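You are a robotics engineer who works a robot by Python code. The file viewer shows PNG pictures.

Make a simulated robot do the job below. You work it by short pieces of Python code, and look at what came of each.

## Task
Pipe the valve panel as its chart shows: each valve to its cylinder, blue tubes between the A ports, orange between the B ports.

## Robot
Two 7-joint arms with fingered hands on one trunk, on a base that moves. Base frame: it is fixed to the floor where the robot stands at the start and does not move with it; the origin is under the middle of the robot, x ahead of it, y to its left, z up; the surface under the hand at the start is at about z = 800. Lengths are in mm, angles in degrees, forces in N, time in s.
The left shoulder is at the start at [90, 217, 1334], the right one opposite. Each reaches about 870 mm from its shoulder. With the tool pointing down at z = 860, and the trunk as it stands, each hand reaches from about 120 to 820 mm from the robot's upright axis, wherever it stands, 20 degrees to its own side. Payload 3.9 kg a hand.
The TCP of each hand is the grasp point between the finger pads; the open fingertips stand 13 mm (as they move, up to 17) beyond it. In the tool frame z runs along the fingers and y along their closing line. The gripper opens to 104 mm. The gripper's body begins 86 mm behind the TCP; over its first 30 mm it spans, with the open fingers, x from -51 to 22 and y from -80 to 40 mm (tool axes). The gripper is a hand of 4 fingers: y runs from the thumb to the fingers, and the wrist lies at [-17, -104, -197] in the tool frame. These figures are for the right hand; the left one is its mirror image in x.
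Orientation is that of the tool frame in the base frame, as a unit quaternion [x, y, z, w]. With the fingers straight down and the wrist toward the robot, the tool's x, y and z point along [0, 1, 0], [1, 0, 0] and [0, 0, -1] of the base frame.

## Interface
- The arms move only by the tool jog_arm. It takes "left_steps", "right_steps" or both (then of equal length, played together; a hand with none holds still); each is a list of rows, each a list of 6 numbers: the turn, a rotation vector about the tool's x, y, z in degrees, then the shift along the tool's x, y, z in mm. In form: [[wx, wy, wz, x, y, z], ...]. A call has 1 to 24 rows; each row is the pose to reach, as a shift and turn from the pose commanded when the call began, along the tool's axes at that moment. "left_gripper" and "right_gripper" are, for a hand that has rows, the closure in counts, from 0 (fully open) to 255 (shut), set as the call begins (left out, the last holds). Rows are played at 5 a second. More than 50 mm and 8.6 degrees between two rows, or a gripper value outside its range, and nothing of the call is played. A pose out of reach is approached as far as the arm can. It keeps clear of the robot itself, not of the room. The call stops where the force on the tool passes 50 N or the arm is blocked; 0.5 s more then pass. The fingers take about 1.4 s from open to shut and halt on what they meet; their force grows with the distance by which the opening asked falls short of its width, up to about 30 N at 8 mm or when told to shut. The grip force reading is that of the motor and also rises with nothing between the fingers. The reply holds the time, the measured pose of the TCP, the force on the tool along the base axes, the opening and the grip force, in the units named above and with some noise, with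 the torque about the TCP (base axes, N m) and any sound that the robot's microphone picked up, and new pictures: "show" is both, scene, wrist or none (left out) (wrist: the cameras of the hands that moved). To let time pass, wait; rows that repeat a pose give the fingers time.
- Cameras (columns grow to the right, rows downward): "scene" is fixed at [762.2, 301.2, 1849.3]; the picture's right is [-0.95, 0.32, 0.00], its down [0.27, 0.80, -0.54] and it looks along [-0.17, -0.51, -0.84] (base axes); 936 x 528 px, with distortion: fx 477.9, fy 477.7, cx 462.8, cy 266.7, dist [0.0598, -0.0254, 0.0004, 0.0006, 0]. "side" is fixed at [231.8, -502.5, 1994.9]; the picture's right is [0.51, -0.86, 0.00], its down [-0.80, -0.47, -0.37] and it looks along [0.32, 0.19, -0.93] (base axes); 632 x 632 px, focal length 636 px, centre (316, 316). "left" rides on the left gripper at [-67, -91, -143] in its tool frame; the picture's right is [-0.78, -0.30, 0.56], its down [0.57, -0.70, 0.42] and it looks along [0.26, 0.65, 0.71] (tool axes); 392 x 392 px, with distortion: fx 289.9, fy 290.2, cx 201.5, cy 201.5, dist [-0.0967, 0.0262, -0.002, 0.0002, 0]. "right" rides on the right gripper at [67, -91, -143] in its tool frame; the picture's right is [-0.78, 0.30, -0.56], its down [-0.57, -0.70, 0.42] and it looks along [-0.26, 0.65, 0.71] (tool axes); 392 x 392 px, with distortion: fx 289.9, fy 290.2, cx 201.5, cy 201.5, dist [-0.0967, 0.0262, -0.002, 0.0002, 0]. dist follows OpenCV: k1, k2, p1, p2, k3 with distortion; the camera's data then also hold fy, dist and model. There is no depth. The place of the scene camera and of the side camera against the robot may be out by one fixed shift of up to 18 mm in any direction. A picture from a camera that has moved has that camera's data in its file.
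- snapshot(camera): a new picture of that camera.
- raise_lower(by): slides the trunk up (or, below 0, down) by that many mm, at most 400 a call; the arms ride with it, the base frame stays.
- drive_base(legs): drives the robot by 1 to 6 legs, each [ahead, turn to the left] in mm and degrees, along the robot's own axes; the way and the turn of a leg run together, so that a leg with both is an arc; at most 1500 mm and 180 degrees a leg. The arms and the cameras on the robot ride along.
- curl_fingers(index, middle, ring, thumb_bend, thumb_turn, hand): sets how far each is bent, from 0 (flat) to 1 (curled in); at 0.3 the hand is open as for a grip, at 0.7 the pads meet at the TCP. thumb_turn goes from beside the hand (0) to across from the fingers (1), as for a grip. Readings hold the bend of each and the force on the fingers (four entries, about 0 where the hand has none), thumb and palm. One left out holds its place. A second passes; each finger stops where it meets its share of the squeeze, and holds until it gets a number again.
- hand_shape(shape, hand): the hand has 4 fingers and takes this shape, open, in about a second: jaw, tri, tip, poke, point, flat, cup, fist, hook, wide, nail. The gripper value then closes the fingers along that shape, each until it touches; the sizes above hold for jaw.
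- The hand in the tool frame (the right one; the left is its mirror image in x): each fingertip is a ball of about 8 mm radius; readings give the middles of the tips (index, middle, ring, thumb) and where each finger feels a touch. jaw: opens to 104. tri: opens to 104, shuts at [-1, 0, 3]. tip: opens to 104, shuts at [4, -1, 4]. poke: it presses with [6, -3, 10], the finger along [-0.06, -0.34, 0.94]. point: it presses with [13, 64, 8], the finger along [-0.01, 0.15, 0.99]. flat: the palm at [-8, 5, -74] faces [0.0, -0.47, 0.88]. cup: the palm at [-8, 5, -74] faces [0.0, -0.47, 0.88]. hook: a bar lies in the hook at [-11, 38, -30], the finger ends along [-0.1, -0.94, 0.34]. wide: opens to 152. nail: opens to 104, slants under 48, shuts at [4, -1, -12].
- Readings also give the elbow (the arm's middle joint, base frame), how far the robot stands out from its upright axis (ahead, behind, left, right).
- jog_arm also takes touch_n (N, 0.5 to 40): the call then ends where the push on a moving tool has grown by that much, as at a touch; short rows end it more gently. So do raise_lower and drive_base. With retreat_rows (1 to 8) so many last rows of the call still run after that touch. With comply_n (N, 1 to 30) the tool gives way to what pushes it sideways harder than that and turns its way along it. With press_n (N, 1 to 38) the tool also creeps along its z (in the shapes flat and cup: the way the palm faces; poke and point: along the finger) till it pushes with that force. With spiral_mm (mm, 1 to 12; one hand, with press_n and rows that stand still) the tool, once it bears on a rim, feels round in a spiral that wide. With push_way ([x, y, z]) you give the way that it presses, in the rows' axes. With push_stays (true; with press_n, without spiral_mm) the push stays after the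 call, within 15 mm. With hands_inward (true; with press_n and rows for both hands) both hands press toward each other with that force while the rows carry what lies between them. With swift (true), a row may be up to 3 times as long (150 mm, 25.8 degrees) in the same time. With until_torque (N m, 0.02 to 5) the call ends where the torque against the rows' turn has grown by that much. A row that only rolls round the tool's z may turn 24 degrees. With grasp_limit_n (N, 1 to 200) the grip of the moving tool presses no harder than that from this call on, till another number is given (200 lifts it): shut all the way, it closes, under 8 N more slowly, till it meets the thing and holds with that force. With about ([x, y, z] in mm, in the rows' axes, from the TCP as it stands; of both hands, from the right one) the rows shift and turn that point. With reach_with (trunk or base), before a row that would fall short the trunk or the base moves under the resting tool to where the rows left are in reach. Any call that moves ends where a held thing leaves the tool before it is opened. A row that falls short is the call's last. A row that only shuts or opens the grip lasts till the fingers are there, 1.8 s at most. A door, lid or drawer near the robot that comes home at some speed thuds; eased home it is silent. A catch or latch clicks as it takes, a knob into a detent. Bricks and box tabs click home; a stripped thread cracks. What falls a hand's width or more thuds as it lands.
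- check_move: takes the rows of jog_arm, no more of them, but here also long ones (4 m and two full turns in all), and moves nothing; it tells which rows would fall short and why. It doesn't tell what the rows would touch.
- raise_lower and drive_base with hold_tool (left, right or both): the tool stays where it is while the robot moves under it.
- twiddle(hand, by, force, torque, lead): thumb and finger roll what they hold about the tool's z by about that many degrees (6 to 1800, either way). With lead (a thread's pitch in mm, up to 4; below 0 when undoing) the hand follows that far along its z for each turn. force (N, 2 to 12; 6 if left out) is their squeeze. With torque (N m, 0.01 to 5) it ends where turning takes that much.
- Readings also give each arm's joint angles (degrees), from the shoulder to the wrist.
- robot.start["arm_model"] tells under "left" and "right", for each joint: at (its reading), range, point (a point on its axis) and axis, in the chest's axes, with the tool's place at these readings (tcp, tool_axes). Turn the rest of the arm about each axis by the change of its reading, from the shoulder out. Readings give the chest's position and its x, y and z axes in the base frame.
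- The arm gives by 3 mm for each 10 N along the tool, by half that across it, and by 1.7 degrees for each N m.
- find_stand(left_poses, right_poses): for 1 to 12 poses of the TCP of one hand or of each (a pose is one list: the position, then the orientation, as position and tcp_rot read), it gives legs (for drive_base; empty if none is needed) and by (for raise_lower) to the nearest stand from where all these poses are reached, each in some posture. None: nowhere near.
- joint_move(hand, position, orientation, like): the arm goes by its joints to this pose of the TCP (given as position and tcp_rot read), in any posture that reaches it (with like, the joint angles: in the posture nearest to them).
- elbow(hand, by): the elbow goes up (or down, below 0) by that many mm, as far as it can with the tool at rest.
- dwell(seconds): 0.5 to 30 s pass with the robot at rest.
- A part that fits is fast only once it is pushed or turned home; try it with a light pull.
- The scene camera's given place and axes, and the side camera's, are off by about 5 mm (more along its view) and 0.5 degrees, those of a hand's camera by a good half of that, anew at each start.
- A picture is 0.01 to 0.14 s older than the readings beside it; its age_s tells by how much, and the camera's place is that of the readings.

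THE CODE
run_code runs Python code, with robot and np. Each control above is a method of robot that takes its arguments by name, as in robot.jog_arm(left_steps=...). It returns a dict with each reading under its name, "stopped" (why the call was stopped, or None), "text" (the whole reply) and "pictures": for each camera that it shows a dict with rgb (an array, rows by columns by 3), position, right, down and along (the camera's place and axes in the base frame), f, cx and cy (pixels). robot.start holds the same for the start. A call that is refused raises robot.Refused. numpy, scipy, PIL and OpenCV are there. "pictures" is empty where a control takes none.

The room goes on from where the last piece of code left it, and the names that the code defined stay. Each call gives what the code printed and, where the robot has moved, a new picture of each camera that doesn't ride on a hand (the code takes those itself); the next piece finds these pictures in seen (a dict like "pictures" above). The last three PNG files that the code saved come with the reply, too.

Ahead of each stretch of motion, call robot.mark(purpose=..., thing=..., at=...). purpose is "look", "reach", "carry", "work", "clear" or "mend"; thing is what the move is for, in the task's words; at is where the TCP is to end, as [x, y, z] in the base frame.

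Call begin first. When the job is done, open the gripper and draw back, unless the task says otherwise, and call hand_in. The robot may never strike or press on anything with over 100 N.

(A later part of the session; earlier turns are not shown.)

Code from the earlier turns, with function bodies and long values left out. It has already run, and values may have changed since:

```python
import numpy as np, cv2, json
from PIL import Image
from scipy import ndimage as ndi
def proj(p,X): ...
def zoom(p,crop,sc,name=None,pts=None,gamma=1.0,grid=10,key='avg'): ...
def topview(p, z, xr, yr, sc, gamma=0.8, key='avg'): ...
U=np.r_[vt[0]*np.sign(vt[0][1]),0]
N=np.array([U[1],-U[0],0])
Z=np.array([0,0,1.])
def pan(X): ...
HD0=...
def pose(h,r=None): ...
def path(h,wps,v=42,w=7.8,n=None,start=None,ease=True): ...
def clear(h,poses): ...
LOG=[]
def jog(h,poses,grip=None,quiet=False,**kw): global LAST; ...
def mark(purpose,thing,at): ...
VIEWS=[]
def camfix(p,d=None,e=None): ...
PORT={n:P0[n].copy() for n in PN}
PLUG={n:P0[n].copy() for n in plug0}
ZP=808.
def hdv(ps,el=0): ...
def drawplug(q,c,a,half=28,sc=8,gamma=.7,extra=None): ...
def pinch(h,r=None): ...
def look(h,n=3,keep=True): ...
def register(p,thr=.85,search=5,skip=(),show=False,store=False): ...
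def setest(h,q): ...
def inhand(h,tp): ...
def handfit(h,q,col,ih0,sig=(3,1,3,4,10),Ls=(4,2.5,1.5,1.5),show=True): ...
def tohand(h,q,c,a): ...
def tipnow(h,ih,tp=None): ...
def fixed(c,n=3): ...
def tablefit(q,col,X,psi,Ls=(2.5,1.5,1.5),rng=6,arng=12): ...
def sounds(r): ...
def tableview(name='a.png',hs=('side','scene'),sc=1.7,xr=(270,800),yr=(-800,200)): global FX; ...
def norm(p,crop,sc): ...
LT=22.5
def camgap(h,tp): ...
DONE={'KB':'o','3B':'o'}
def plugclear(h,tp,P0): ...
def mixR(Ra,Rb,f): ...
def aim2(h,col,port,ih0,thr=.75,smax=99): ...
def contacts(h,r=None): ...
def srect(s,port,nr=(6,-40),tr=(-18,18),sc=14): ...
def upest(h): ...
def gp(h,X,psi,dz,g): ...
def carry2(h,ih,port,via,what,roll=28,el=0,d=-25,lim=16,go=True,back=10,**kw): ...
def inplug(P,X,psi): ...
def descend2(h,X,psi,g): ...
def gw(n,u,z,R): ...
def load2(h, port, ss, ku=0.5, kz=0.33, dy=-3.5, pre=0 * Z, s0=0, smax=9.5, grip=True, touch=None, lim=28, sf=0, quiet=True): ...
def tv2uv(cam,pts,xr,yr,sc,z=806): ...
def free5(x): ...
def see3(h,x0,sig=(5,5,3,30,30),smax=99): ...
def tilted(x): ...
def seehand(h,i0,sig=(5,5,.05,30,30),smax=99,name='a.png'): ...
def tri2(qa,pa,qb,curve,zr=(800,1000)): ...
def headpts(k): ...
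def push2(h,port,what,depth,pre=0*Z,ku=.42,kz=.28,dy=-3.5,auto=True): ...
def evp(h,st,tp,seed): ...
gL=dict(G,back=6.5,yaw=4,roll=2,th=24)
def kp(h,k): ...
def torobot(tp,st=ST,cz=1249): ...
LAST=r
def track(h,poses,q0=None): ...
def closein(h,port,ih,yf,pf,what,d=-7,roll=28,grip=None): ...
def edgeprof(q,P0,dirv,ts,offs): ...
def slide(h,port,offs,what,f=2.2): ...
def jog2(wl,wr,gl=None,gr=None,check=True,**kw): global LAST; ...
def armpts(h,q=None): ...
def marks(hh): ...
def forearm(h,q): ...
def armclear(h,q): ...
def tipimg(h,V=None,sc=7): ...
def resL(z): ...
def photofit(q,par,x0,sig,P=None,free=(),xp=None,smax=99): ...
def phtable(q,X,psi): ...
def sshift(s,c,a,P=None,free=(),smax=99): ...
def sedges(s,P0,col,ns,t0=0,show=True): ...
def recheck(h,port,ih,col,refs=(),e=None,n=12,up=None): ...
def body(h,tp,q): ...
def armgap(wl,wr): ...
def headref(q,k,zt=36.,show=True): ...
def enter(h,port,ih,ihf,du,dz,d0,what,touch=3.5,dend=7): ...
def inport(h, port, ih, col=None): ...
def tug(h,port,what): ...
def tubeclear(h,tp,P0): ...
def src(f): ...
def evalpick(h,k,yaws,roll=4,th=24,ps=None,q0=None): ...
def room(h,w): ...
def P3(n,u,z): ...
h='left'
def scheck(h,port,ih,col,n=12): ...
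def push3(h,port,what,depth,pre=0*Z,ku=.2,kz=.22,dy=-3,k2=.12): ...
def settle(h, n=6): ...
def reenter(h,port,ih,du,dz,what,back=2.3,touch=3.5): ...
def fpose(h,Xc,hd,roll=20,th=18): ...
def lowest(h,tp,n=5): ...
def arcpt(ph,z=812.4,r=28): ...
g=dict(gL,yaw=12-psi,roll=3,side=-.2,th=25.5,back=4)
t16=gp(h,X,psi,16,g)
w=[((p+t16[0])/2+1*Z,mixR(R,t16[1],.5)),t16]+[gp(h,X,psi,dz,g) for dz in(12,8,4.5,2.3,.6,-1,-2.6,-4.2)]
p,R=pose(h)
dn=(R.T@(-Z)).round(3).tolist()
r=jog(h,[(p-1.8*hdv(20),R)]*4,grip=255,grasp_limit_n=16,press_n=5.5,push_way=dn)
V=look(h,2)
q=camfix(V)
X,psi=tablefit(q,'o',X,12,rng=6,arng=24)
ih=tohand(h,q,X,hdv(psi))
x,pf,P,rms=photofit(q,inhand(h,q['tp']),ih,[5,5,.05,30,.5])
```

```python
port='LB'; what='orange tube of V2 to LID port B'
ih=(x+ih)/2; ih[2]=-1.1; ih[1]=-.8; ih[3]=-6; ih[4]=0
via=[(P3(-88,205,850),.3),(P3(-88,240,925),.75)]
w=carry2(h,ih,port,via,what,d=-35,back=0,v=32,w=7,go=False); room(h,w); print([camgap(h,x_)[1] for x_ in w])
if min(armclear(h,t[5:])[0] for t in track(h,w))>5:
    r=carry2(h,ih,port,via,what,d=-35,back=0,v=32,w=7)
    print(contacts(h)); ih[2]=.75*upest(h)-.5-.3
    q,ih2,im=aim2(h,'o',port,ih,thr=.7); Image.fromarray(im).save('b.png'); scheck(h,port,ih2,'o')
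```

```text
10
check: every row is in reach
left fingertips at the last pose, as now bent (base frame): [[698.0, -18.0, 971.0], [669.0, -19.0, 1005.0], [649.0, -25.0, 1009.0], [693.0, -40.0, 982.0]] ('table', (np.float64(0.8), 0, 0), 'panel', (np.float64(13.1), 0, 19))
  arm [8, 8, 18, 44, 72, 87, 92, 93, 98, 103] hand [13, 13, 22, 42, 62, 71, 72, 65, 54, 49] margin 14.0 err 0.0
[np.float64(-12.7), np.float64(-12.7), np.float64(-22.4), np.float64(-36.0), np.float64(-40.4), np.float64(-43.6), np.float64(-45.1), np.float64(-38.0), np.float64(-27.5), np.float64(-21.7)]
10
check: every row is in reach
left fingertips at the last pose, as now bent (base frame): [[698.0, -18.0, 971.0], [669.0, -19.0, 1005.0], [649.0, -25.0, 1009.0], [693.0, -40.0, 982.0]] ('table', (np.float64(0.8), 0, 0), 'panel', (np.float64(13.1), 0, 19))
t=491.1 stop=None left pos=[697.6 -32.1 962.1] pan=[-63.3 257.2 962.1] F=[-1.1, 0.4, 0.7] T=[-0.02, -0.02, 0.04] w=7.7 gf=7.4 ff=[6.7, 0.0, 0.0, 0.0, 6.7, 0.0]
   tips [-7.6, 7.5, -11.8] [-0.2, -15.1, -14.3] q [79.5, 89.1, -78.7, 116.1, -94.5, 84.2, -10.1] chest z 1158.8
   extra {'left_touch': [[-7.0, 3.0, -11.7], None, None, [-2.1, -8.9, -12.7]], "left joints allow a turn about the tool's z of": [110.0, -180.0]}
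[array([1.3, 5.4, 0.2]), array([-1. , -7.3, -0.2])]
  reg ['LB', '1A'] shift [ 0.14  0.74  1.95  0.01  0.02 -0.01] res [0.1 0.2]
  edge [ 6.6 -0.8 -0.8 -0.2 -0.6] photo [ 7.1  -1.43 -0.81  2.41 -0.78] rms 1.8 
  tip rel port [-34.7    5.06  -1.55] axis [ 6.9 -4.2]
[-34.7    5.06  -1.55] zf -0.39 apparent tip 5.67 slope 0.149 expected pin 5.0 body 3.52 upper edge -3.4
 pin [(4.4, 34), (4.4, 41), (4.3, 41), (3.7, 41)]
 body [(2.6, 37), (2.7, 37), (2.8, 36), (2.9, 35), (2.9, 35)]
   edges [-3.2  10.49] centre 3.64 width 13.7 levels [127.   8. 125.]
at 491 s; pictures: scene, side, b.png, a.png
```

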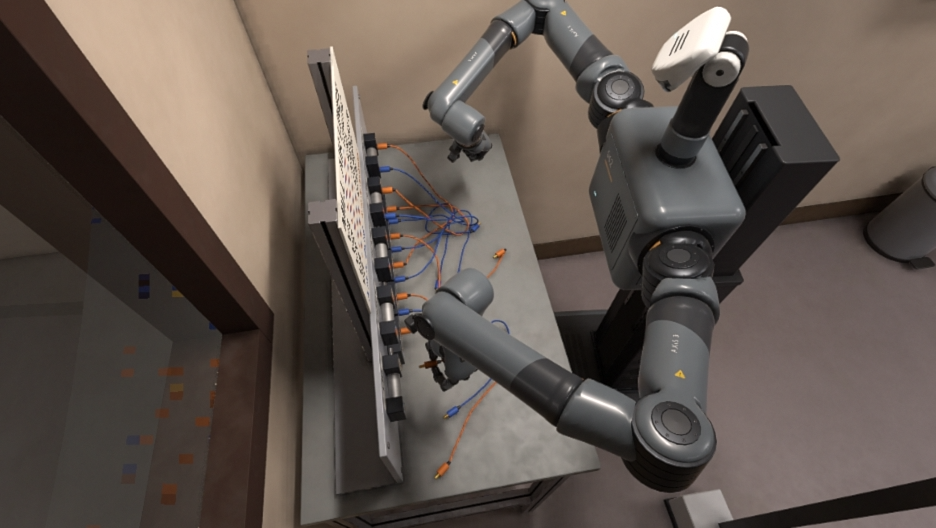

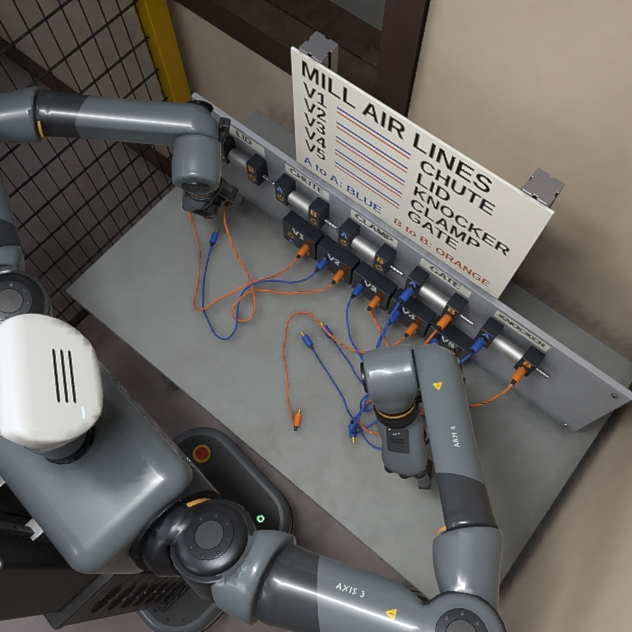

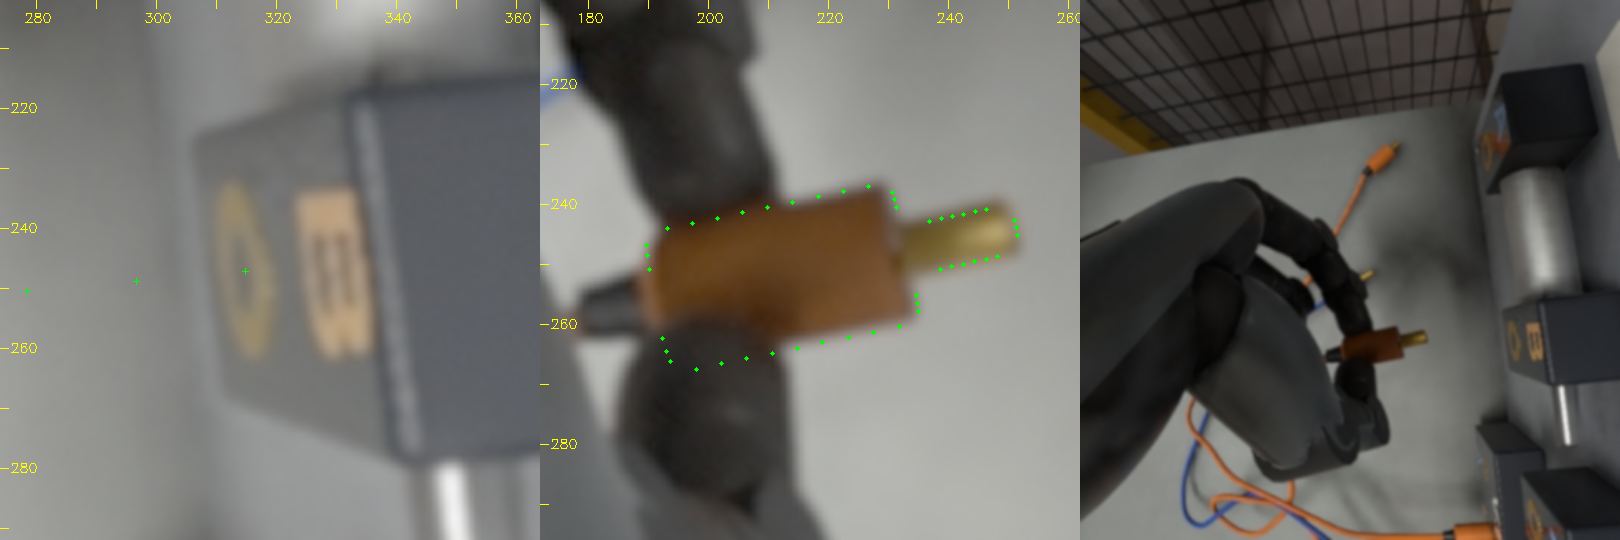

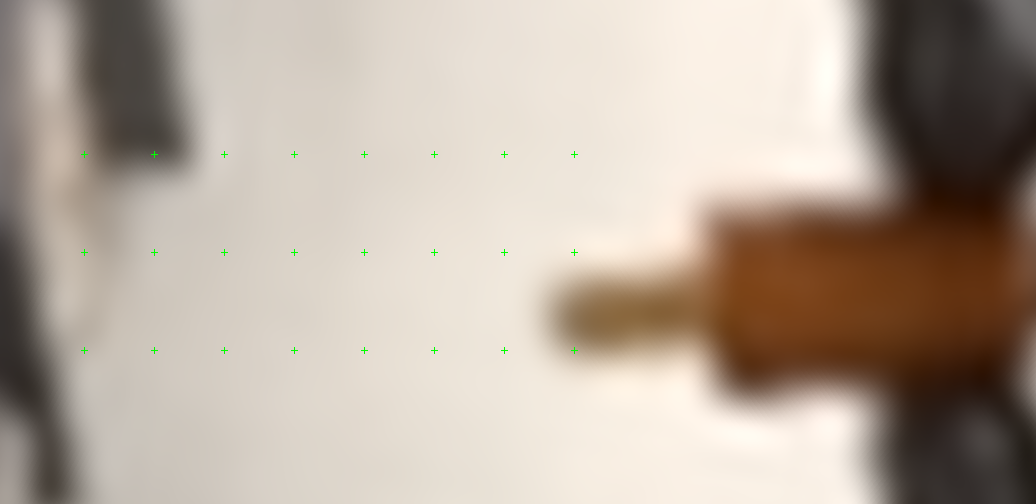

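```python
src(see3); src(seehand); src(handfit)
s=fixed('scene',16); sd=fixed('side',12); t_,a_=tipnow(h,ih2); c=t_-LT*a_
Image.fromarray(np.hstack([drawplug(s,c,a_,half=22,sc=12,gamma=.7),drawplug(sd,c,a_,half=22,sc=12,gamma=.7)])).save('a.png')
```

```text
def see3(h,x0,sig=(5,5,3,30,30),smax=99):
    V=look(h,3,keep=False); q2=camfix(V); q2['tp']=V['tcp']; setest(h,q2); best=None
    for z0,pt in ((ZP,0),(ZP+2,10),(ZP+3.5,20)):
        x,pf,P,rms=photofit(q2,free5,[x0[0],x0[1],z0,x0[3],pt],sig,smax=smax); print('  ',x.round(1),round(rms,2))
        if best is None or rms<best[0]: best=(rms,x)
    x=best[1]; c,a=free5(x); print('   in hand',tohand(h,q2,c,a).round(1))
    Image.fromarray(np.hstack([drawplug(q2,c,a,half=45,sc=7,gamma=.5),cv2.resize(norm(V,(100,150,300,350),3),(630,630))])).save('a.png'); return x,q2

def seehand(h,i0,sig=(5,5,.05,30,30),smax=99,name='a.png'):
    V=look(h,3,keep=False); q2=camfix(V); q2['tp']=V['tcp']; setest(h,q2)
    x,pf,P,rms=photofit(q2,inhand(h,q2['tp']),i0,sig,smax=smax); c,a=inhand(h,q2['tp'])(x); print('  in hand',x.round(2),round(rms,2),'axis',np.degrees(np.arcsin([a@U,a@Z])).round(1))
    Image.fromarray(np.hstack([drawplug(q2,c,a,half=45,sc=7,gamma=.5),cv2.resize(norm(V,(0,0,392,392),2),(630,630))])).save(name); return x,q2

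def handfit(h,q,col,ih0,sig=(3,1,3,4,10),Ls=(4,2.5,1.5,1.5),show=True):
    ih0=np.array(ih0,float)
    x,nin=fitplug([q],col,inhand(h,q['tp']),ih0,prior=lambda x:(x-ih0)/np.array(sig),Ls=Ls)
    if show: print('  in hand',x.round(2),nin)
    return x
at 491 s; pictures: a.png
```

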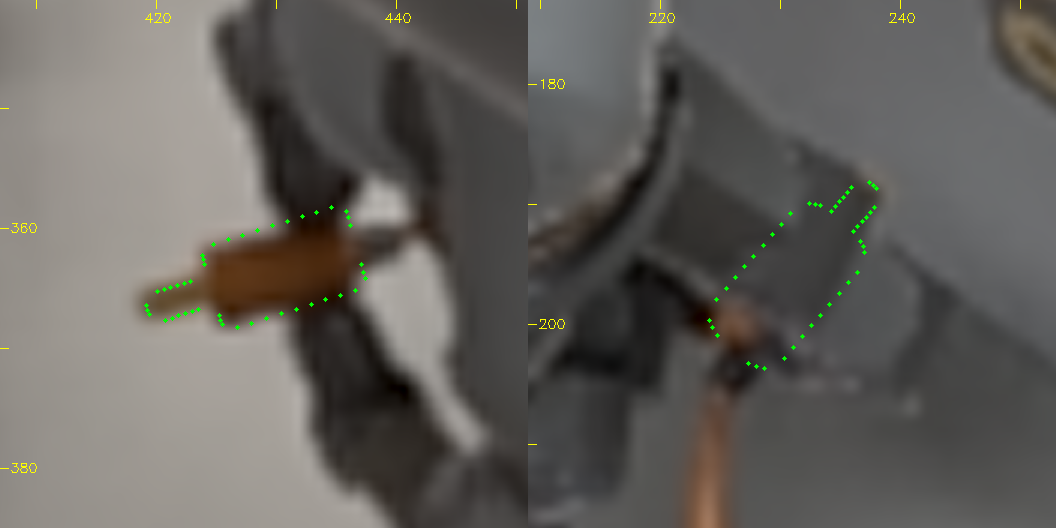

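```python
def darkc(s,P0,ns,t0,hw=6.5):
    ts=np.arange(-hw,hw+.01,.1)+t0; out=[]
    for n in ns:
        uv=proj(s,P0+n*N+ts[:,None]*U); I=ndi.map_coordinates(s['avg'][...,2],[uv[:,1],uv[:,0]],order=3)
        b=np.interp(ts,[ts[3],ts[-4]],[I[:7].mean(),I[-7:].mean()]); v=b-I; wv=np.maximum(v-.3*v.max(),0); out.append((round(float(n),1),round(float(wv@ts/wv.sum()),2),int(v.max())))
    return out
print(darkc(s,PORT[port],[-36,-38,-40,-42],4.5)); print(darkc(s,PORT[port],[-71,-72.5,-74,-75.5,-77],1.5))
for n in(-47,-49,-51,-53): sedges(s,PORT[port],'o',np.array([n]),t0=3.5)
Image.fromarray(srect(s,port,nr=(-20,-95))).save('a.png')
V=look(h,5); q=register(V,thr=.7); setest(h,q)
for p0 in(-6,0,6):
    x0=np.array([6.9,-.9,-.8,1,p0]); x,pf,P,rms=photofit(q,inhand(h,q['tp']),x0,[5,5,.05,30,30]); t_,a_=tipnow(h,x); print(x.round(2),round(rms,2),(pan(t_)-pan(PORT[port]))[0].round(2),np.degrees([a_@U,a_@Z]).round(1))
```

```text
[(-36.0, 4.68, 93), (-38.0, 4.61, 99), (-40.0, 4.42, 101), (-42.0, 4.15, 104)]
[(-71.0, 1.41, 117), (-72.5, 1.17, 116), (-74.0, 1.12, 114), (-75.5, 0.82, 111), (-77.0, 0.15, 80)]
   edges [-2.98 10.53] centre 3.77 width 13.5 levels [126.   8. 125.]
   edges [-3.14 10.59] centre 3.72 width 13.7 levels [127.   8. 125.]
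   edges [-3.44 10.14] centre 3.35 width 13.6 levels [127.   9. 125.]
   edges [-3.6  9.9] centre 3.15 width 13.5 levels [138.   8. 127.]
  reg ['LB', '1A'] shift [ 0.2   0.02  1.37 -0.    0.02 -0.02] res [0.1 0.1]
[ 7.15 -0.76 -0.81  0.92 -1.1 ] 1.87 [-34.69   5.05  -1.66] [ 5.4 -3.8]
[ 7.15 -1.52 -0.81  2.56 -0.7 ] 1.84 [-34.7    5.02  -1.47] [ 7.  -4.2]
[ 7.24 -1.73 -0.81  1.44  2.25] 1.86 [-34.55   4.99  -0.14] [ 7.4 -1.1]
at 491 s; pictures: a.png
```

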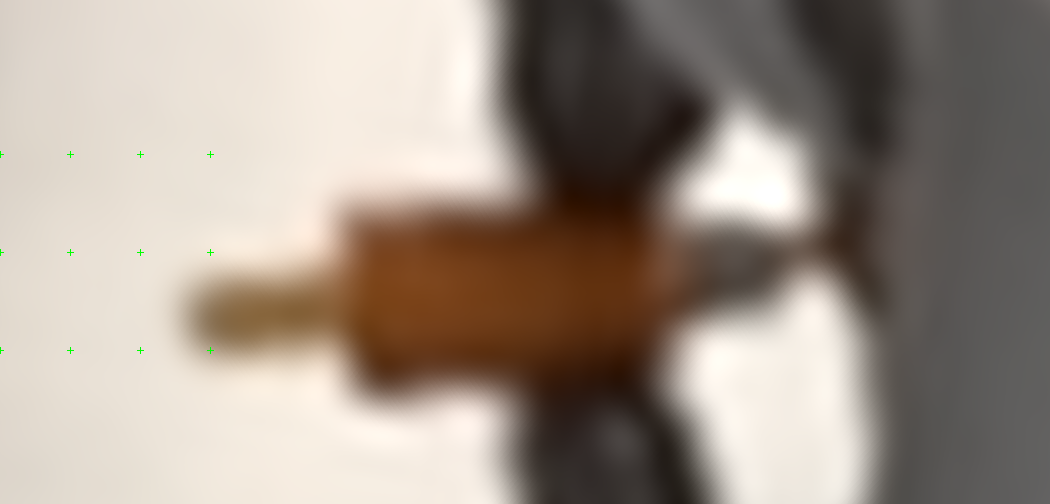

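```python
def setih(h,q,port,tip,yaw,pit):
    a=N+np.tan(np.radians(yaw))*U+np.tan(np.radians(pit))*Z; a/=np.linalg.norm(a)
    return tohand(h,q,PORT[port]+tip[0]*N+tip[1]*U+tip[2]*Z-LT*a,a)
ih=setih(h,q,port,(-34.65,5.02,.1),5.8,-.3); print(ih.round(2))
ihf=closein(h,port,ih,ih[3]-2.5,ih[4]-.5,what)
ih2,rel_,qc=recheck(h,port,ih,'o')
s=fixed('scene',16); print(darkc(s,PORT[port],rel_[0]-np.array([1.5,3.5,5.5,7.5]),0)); print(darkc(s,PORT[port],rel_[0]-np.array([36.5,38,39.5]),0))
```

```text
[ 7.13 -1.11 -0.57 -0.36  2.23]
  at home ('cam n max', np.float64(22.7), 'z', np.float64(1145.0), np.float64(1176.0), 'u', np.float64(260.0)) ('table', (np.float64(156.6), 0, 1), 'panel', (np.float64(7.1), 0, 5))
t=492.7 stop=None left pos=[723.4 -41.  961.9] pan=[-36.4 252.3 961.9] F=[-0.8, 0.2, 0.4] T=[-0.02, 0.02, 0.0] w=7.7 gf=7.1 ff=[6.8, 0.1, 0.0, 0.1, 6.8, 0.0]
   tips [-7.6, 7.5, -11.8] [-0.2, -15.1, -14.3] q [79.3, 85.8, -78.2, 109.6, -93.7, 83.5, -16.4] chest z 1158.8
   extra {'left_touch': [[-6.7, 2.4, -11.7], None, None, [-2.3, -9.1, -13.2]], "left joints allow a turn about the tool's z of": [110.0, -190.0]}
   [array([1.2, 4.8, 0.1]), array([-1. , -7.5,  0.4])]
  in hand [ 6.41 -2.28 -0.57  1.18  2.33] 1.6 tip [-7.15 -2.3  -1.08] axis [ 4.2 -1.5] contacts up 0.2
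   head LB edges -14.03 11.61 centre -1.21
   edges [-9.51  4.12] centre -2.7 width 13.6 levels [108.   7. 117.]
  du -0.79 scene pin [(-2.3, 47), (-2.4, 46), (-2.5, 42), (-2.8, 40)] expected pin -0.74 body -1.57 upper edge -8.49 zf -0.39
[(-8.7, -2.01, 58), (-10.7, -2.11, 65), (-12.7, -2.14, 69), (-14.7, -2.15, 70)]
[(-43.7, -2.78, 48), (-45.2, -3.07, 47), (-46.7, -3.33, 46)]
at 493 s; pictures: scene, side, a.png
```

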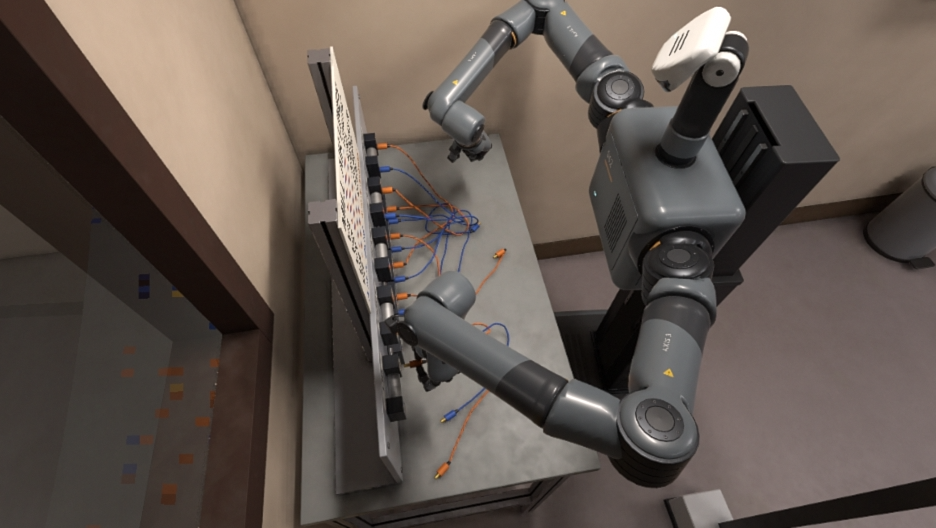

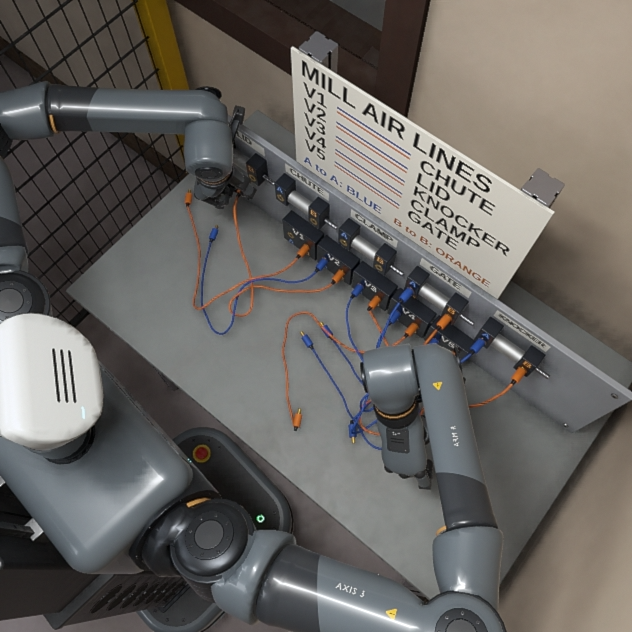

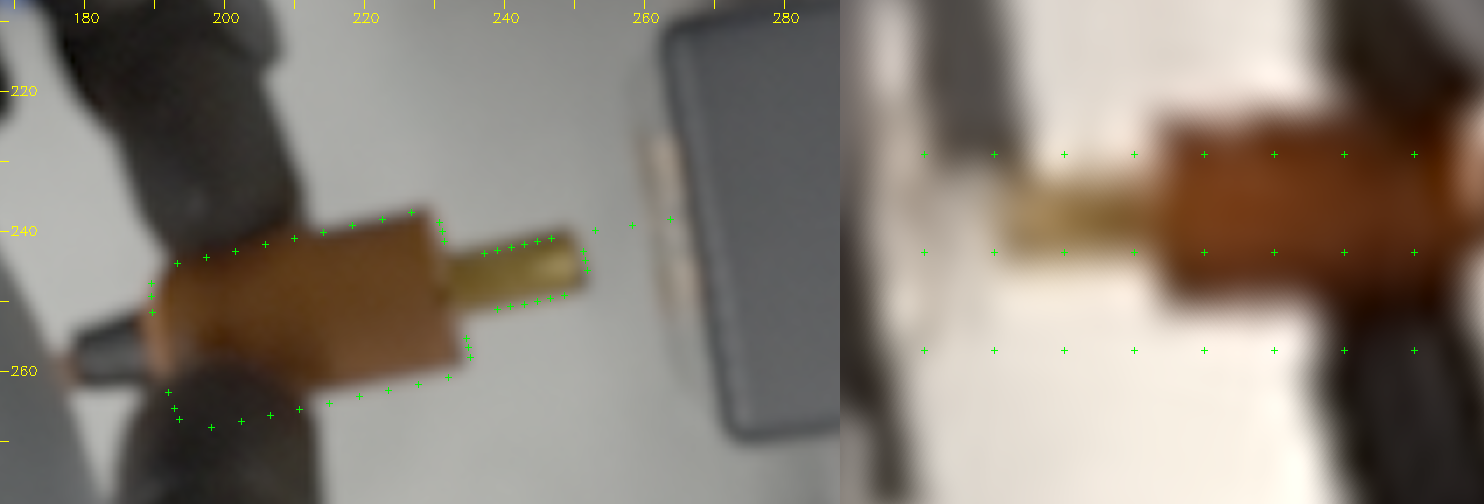

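```python
V=look(h,6); q=register(V,thr=.6)
print(headref(q,'LB'))
x,pf,P,rms=photofit(q,inhand(h,q['tp']),ih,[5,5,.05,3,1]); t_,a_=tipnow(h,x); c,a=inhand(h,q['tp'])(x); print(x.round(2),(pan(c+LT*a)-pan(PORT[port]))[0].round(2))
qo=VIEWS[-2]; qo=register(qo,thr=.7); print('earlier view',headref(qo,'LB'))
im=zoom(q,(215,60,392,392),3,gamma=.55,pts=proj(q,np.array([PORT[k]+du*U+dz*Z+dn*N for k in('LB','LA') for du in(-13.4,13.4) for dz in(36,) for dn in(0,30)]+[PORT[k] for k in('LB','LA','1A')])))
Image.fromarray(im).save('a.png')
```

```text
no rings
   head LB edges -13.63 12.01 centre -0.81
-0.8088406368011416
[ 6.4  -2.27 -0.57  1.16  2.33] [-6.92 -1.9  -0.91]
  reg ['LB', '1A'] shift [ 0.2   0.02  1.37 -0.    0.02 -0.02] res [0.1 0.1]
   head LB edges -13.82 12.36 centre -0.73
earlier view -0.7333911300012188
at 493 s; pictures: a.png
```

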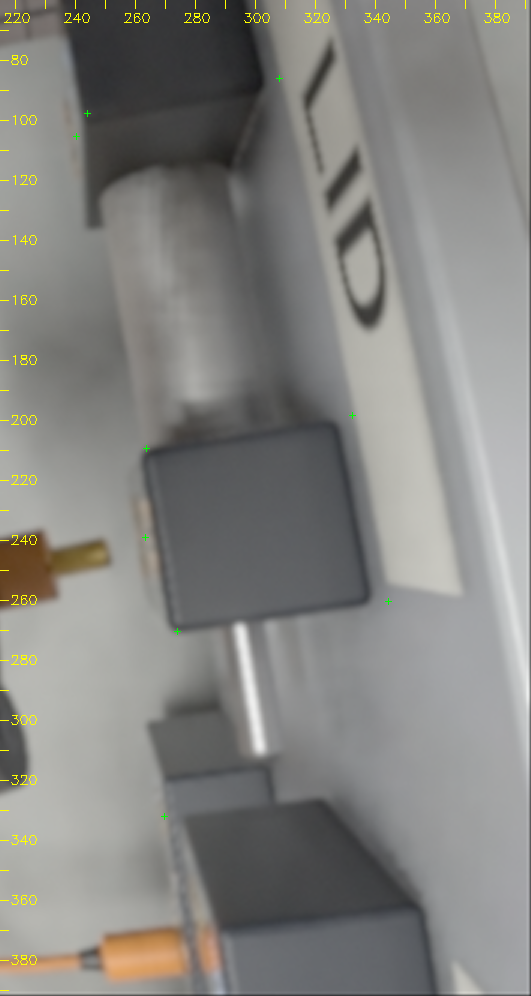

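```python
ih=np.array([6.6,-1.6,-.57,0,2.3])
r=enter(h,port,ih,ihf,-1.65,.7,-6.9,what)
x,rel_,qc=inport(h,port,ih,'o')
s=fixed('scene',12); print(darkc(s,PORT[port],rel_[0]-np.array([36.5,38,39.5]),0))
```

```text
t=495.1 stop=stopped in row 9 (left hand): the force on the tool changed by as much as was asked; the commanded pose now lies on the row's line, as far along as the tool got left pos=[734.9 -40.6 962.5] pan=[-25.1 254.4 962.5] F=[-0.2, 0.6, 0.0] T=[-0.03, -0.01, 0.01] w=5.8 gf=15.4 ff=[15.1, 0.0, 0.0, 0.0, 13.7, 0.0]
   tips [-7.6, 7.5, -11.8] [1.7, -14.3, -14.9] q [79.1, 84.8, -78.2, 107.4, -93.8, 83.4, -17.6] chest z 1158.8
   extra {'left_touch': [[-7.2, 2.5, -11.3], None, None, [-0.1, -8.2, -12.4]], "left joints allow a turn about the tool's z of": [120.0, -190.0], 'stopped in row 9 (left hand)': "the force on the tool changed by as much as was asked; the commanded pose now lies on the row's line, as far along as the tool got"}
   F n,u,z [-0.3  0.6  0. ] moment about tip n,u,z [-21. -11.  -7.] []
   [array([ 1.8,  5. , -0. ]), array([-2.8, -7. , -1.3])]
  in hand [ 6.2 -2.  -0.6  0.9 -3.8] 2.9 tip [ 2.8 -1.  -3.4] axis [ 1.1 -6.9] 16.7
   edges [-6.9   6.83] centre -0.04 width 13.7 levels [102.   5. 111.]
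   upper edge if in line -6.9
[(-33.7, 0.78, 106), (-35.2, 0.8, 97), (-36.7, 1.0, 84)]
at 495 s; pictures: scene, side, a.png
```

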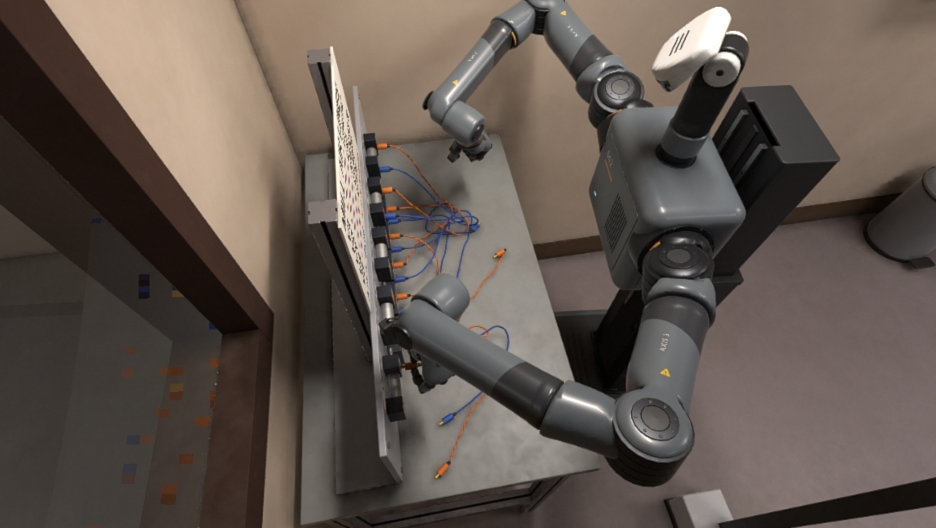

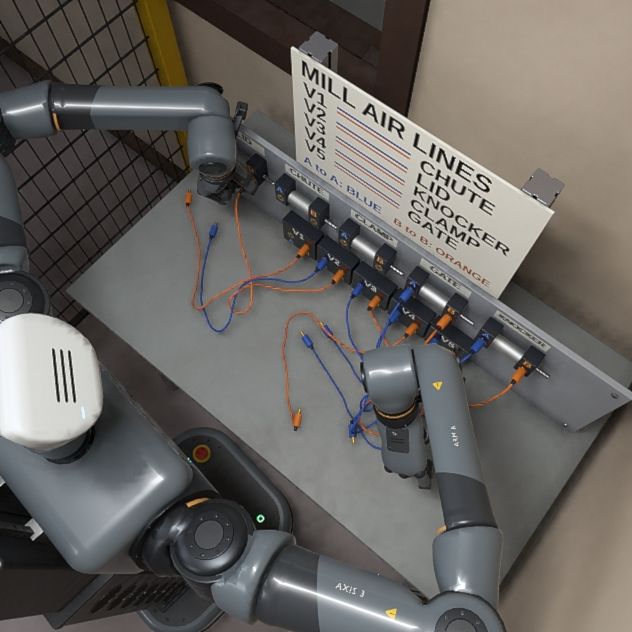

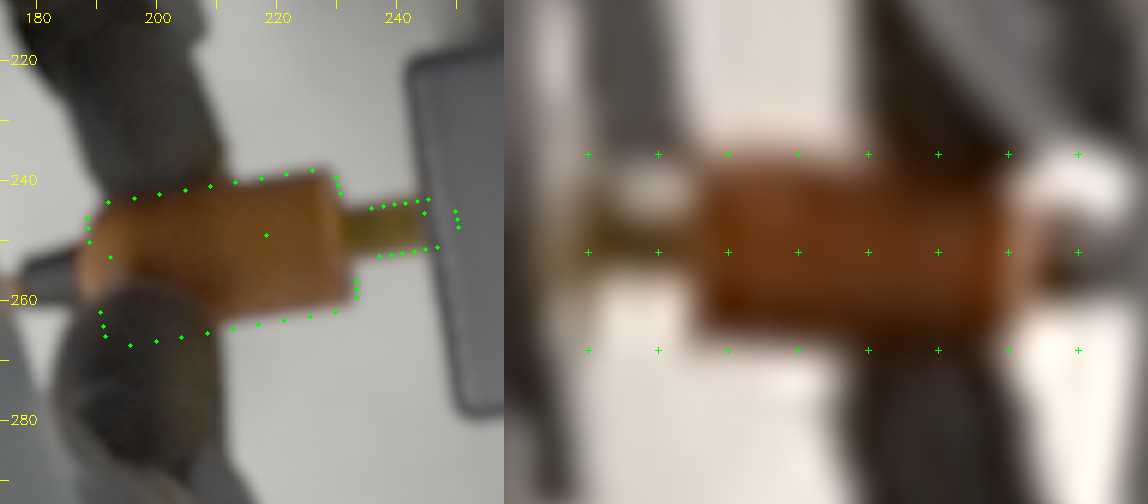

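```python
r=push3(h,port,what,3.0,pre=1.0*Z+.3*U,ku=.17,kz=.2,dy=-4,k2=.08)
if 'heard: snap' in sounds(r):
    F=tug(h,port,what); DONE[port]='o'
    tableview(sc=1.9,xr=(330,800),yr=(-560,220))
```

```text
t 496.8 None [-20.9 255.6 963.5] [26.2, 0.0, 0.0, 0.0, 22.6, 0.1] 5.1
   F n,u,z [-7.6  2.3 -2.3] moment about tip n,u,z [ 17.  26. -22.] []
   [array([ 1.9,  6.7, -2.1]), array([-1.9, -5.6, -1.1])] 21.7
  t 498.6 None [-15.9 253.7 965.4] [29.8, 0.0, 0.0, 0.0, 24.2, 0.0] 4.8
   F n,u,z [-13.5   1.5  -4.9] moment about tip n,u,z [37. 18. 25.] ['heard: snap']
   [array([ 3.3,  7.2, -2.8]), array([-3.2, -6. , -2.2])] 26.9
  pull [ 3.8 -0.5 -3.5] [] [array([ 2.8,  7.1, -2.1]), array([-1.6, -6.4, -1.7])]
at 500 s; pictures: scene, side, a.png
```

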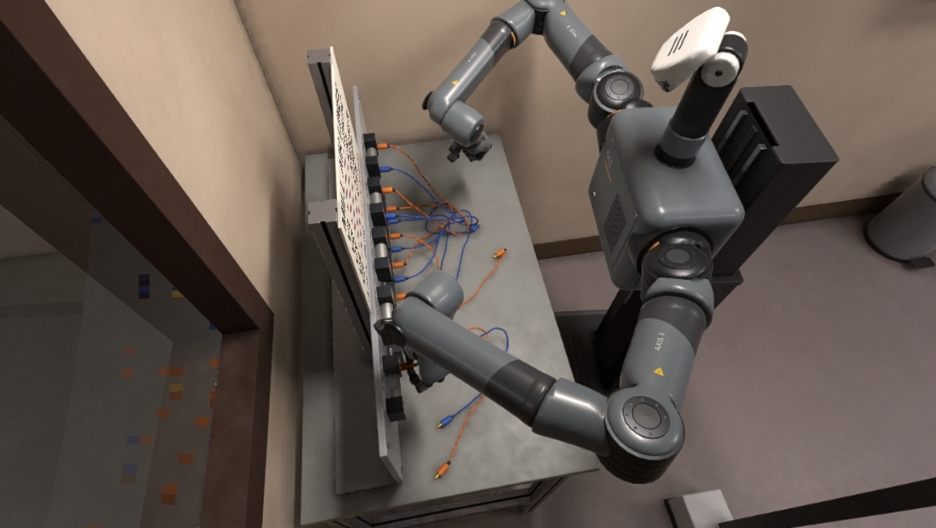

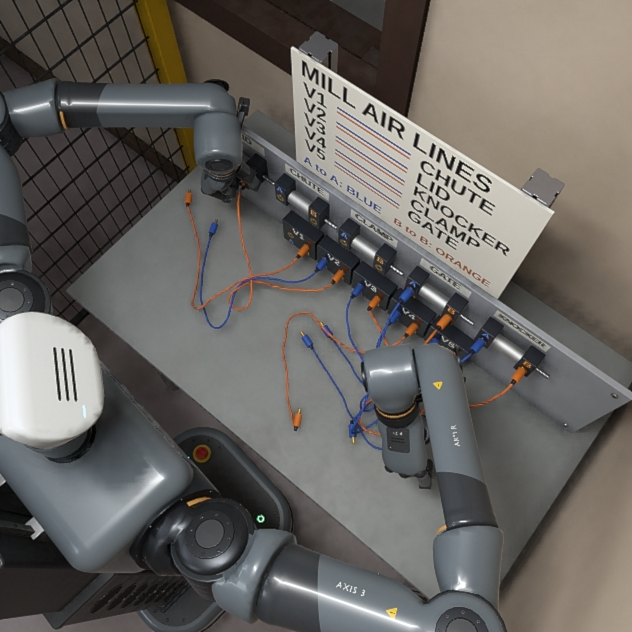

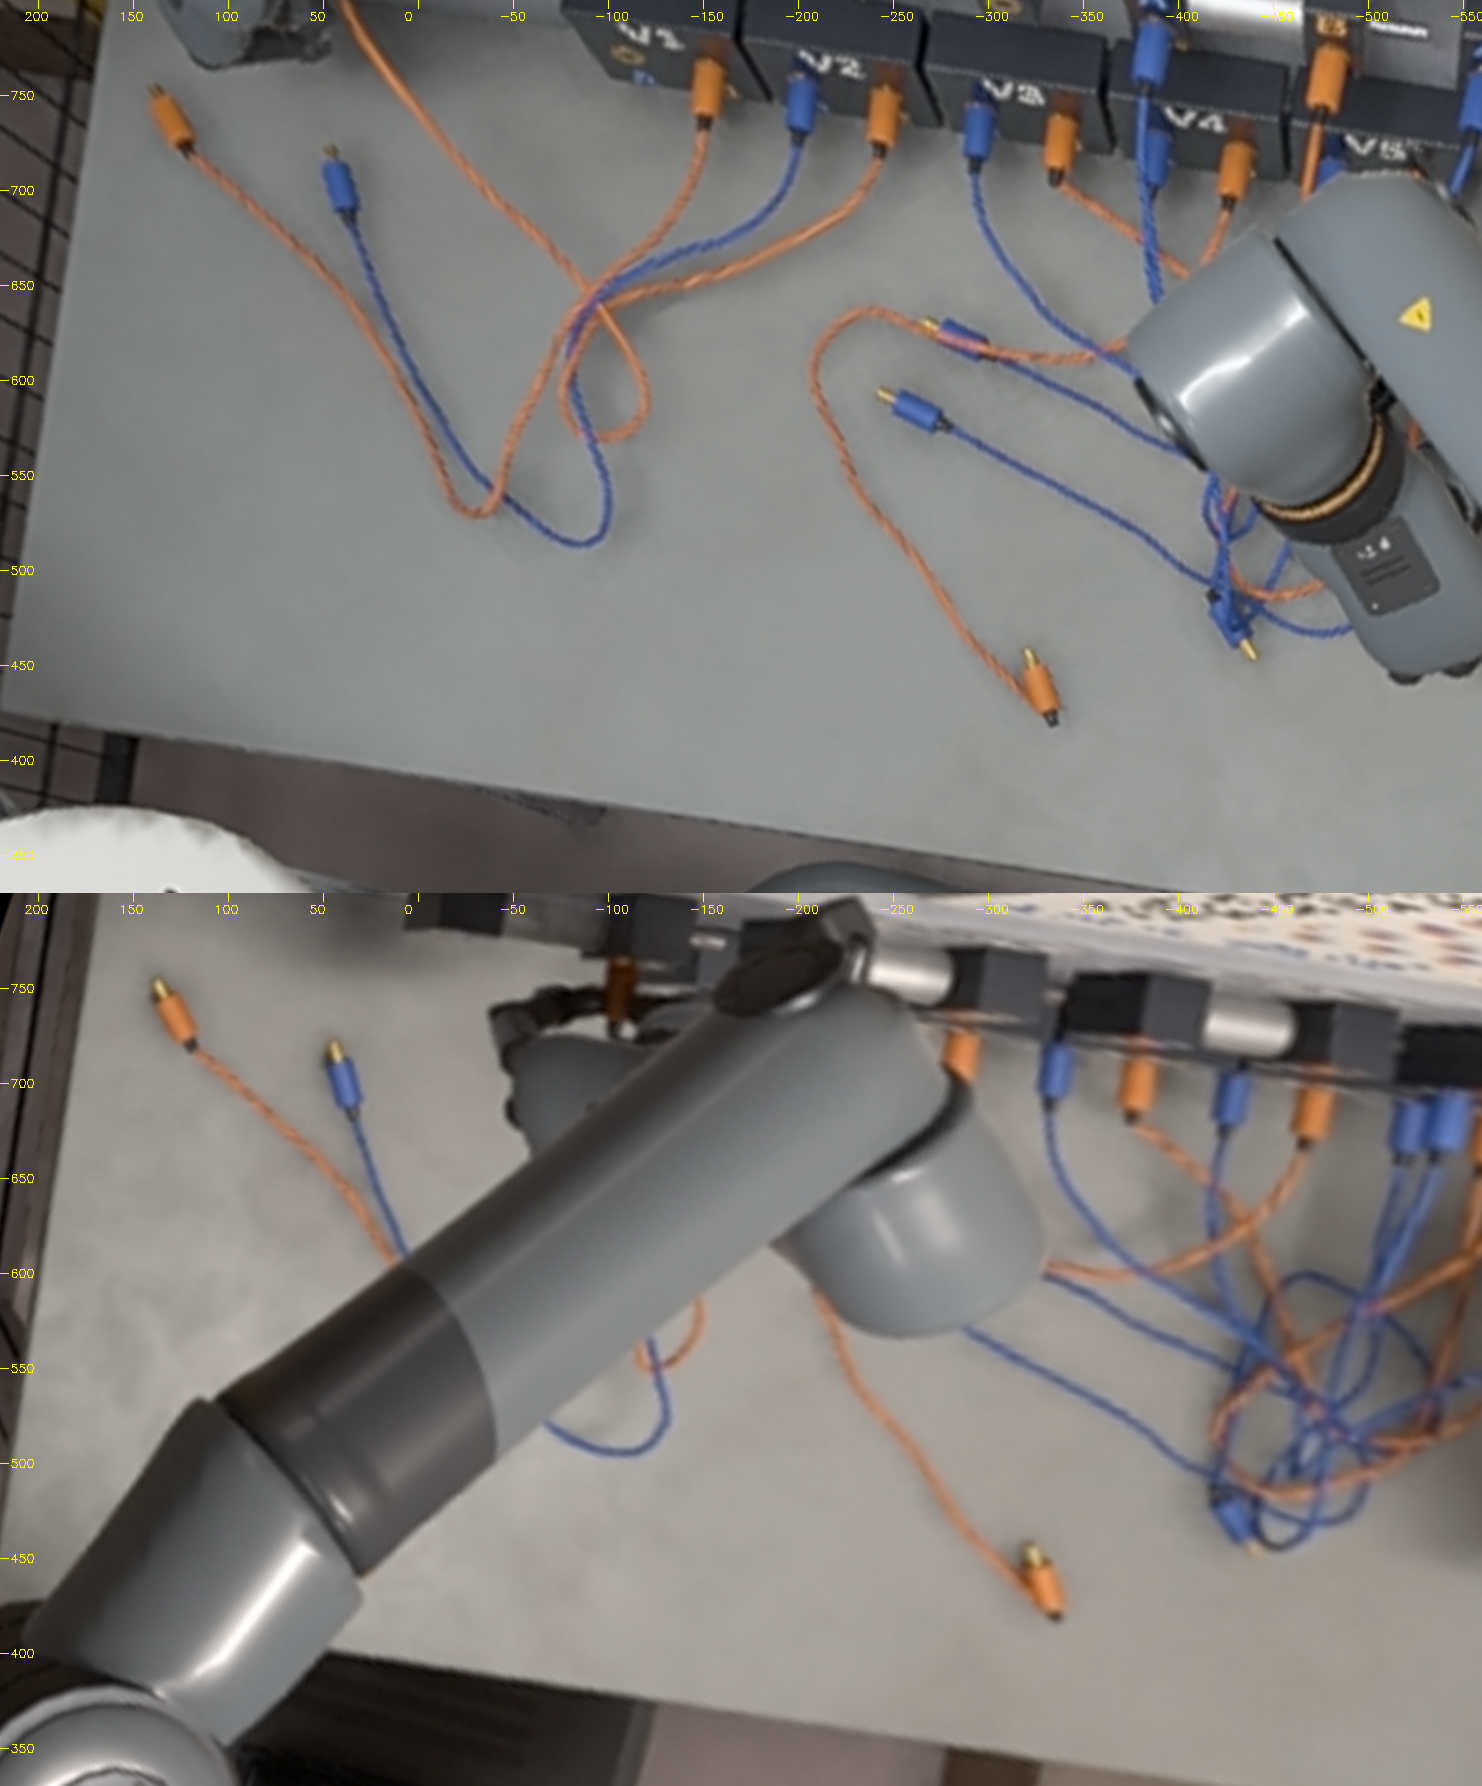

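```python
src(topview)
FX={c:fixed(c,16) for c in('side','scene')}
Image.fromarray(np.hstack([topview(FX[c],806,(390,600),(-520,-270),3.6) for c in('side','scene')])).save('a.png')
V=look('right',3,keep=False); Image.fromarray(cv2.resize(norm(V,(0,0,392,392),2),(784,784))).save('b.png')
```

```text
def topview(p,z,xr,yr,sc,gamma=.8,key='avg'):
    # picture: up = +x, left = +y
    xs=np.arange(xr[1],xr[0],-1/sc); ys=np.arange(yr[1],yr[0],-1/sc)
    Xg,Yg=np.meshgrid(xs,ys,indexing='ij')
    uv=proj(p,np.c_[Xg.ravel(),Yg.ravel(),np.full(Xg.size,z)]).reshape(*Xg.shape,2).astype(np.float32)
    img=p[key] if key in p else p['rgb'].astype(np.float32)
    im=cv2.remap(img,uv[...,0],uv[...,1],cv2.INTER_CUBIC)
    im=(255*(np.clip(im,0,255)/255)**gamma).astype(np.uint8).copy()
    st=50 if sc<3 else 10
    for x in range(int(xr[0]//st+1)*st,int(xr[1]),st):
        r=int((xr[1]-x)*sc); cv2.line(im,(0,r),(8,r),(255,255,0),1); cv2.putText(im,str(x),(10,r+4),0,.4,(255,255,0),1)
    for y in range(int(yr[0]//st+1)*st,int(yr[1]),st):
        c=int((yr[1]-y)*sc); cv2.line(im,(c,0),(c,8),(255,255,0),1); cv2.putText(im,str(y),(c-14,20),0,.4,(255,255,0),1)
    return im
at 500 s; pictures: a.png, b.png
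```

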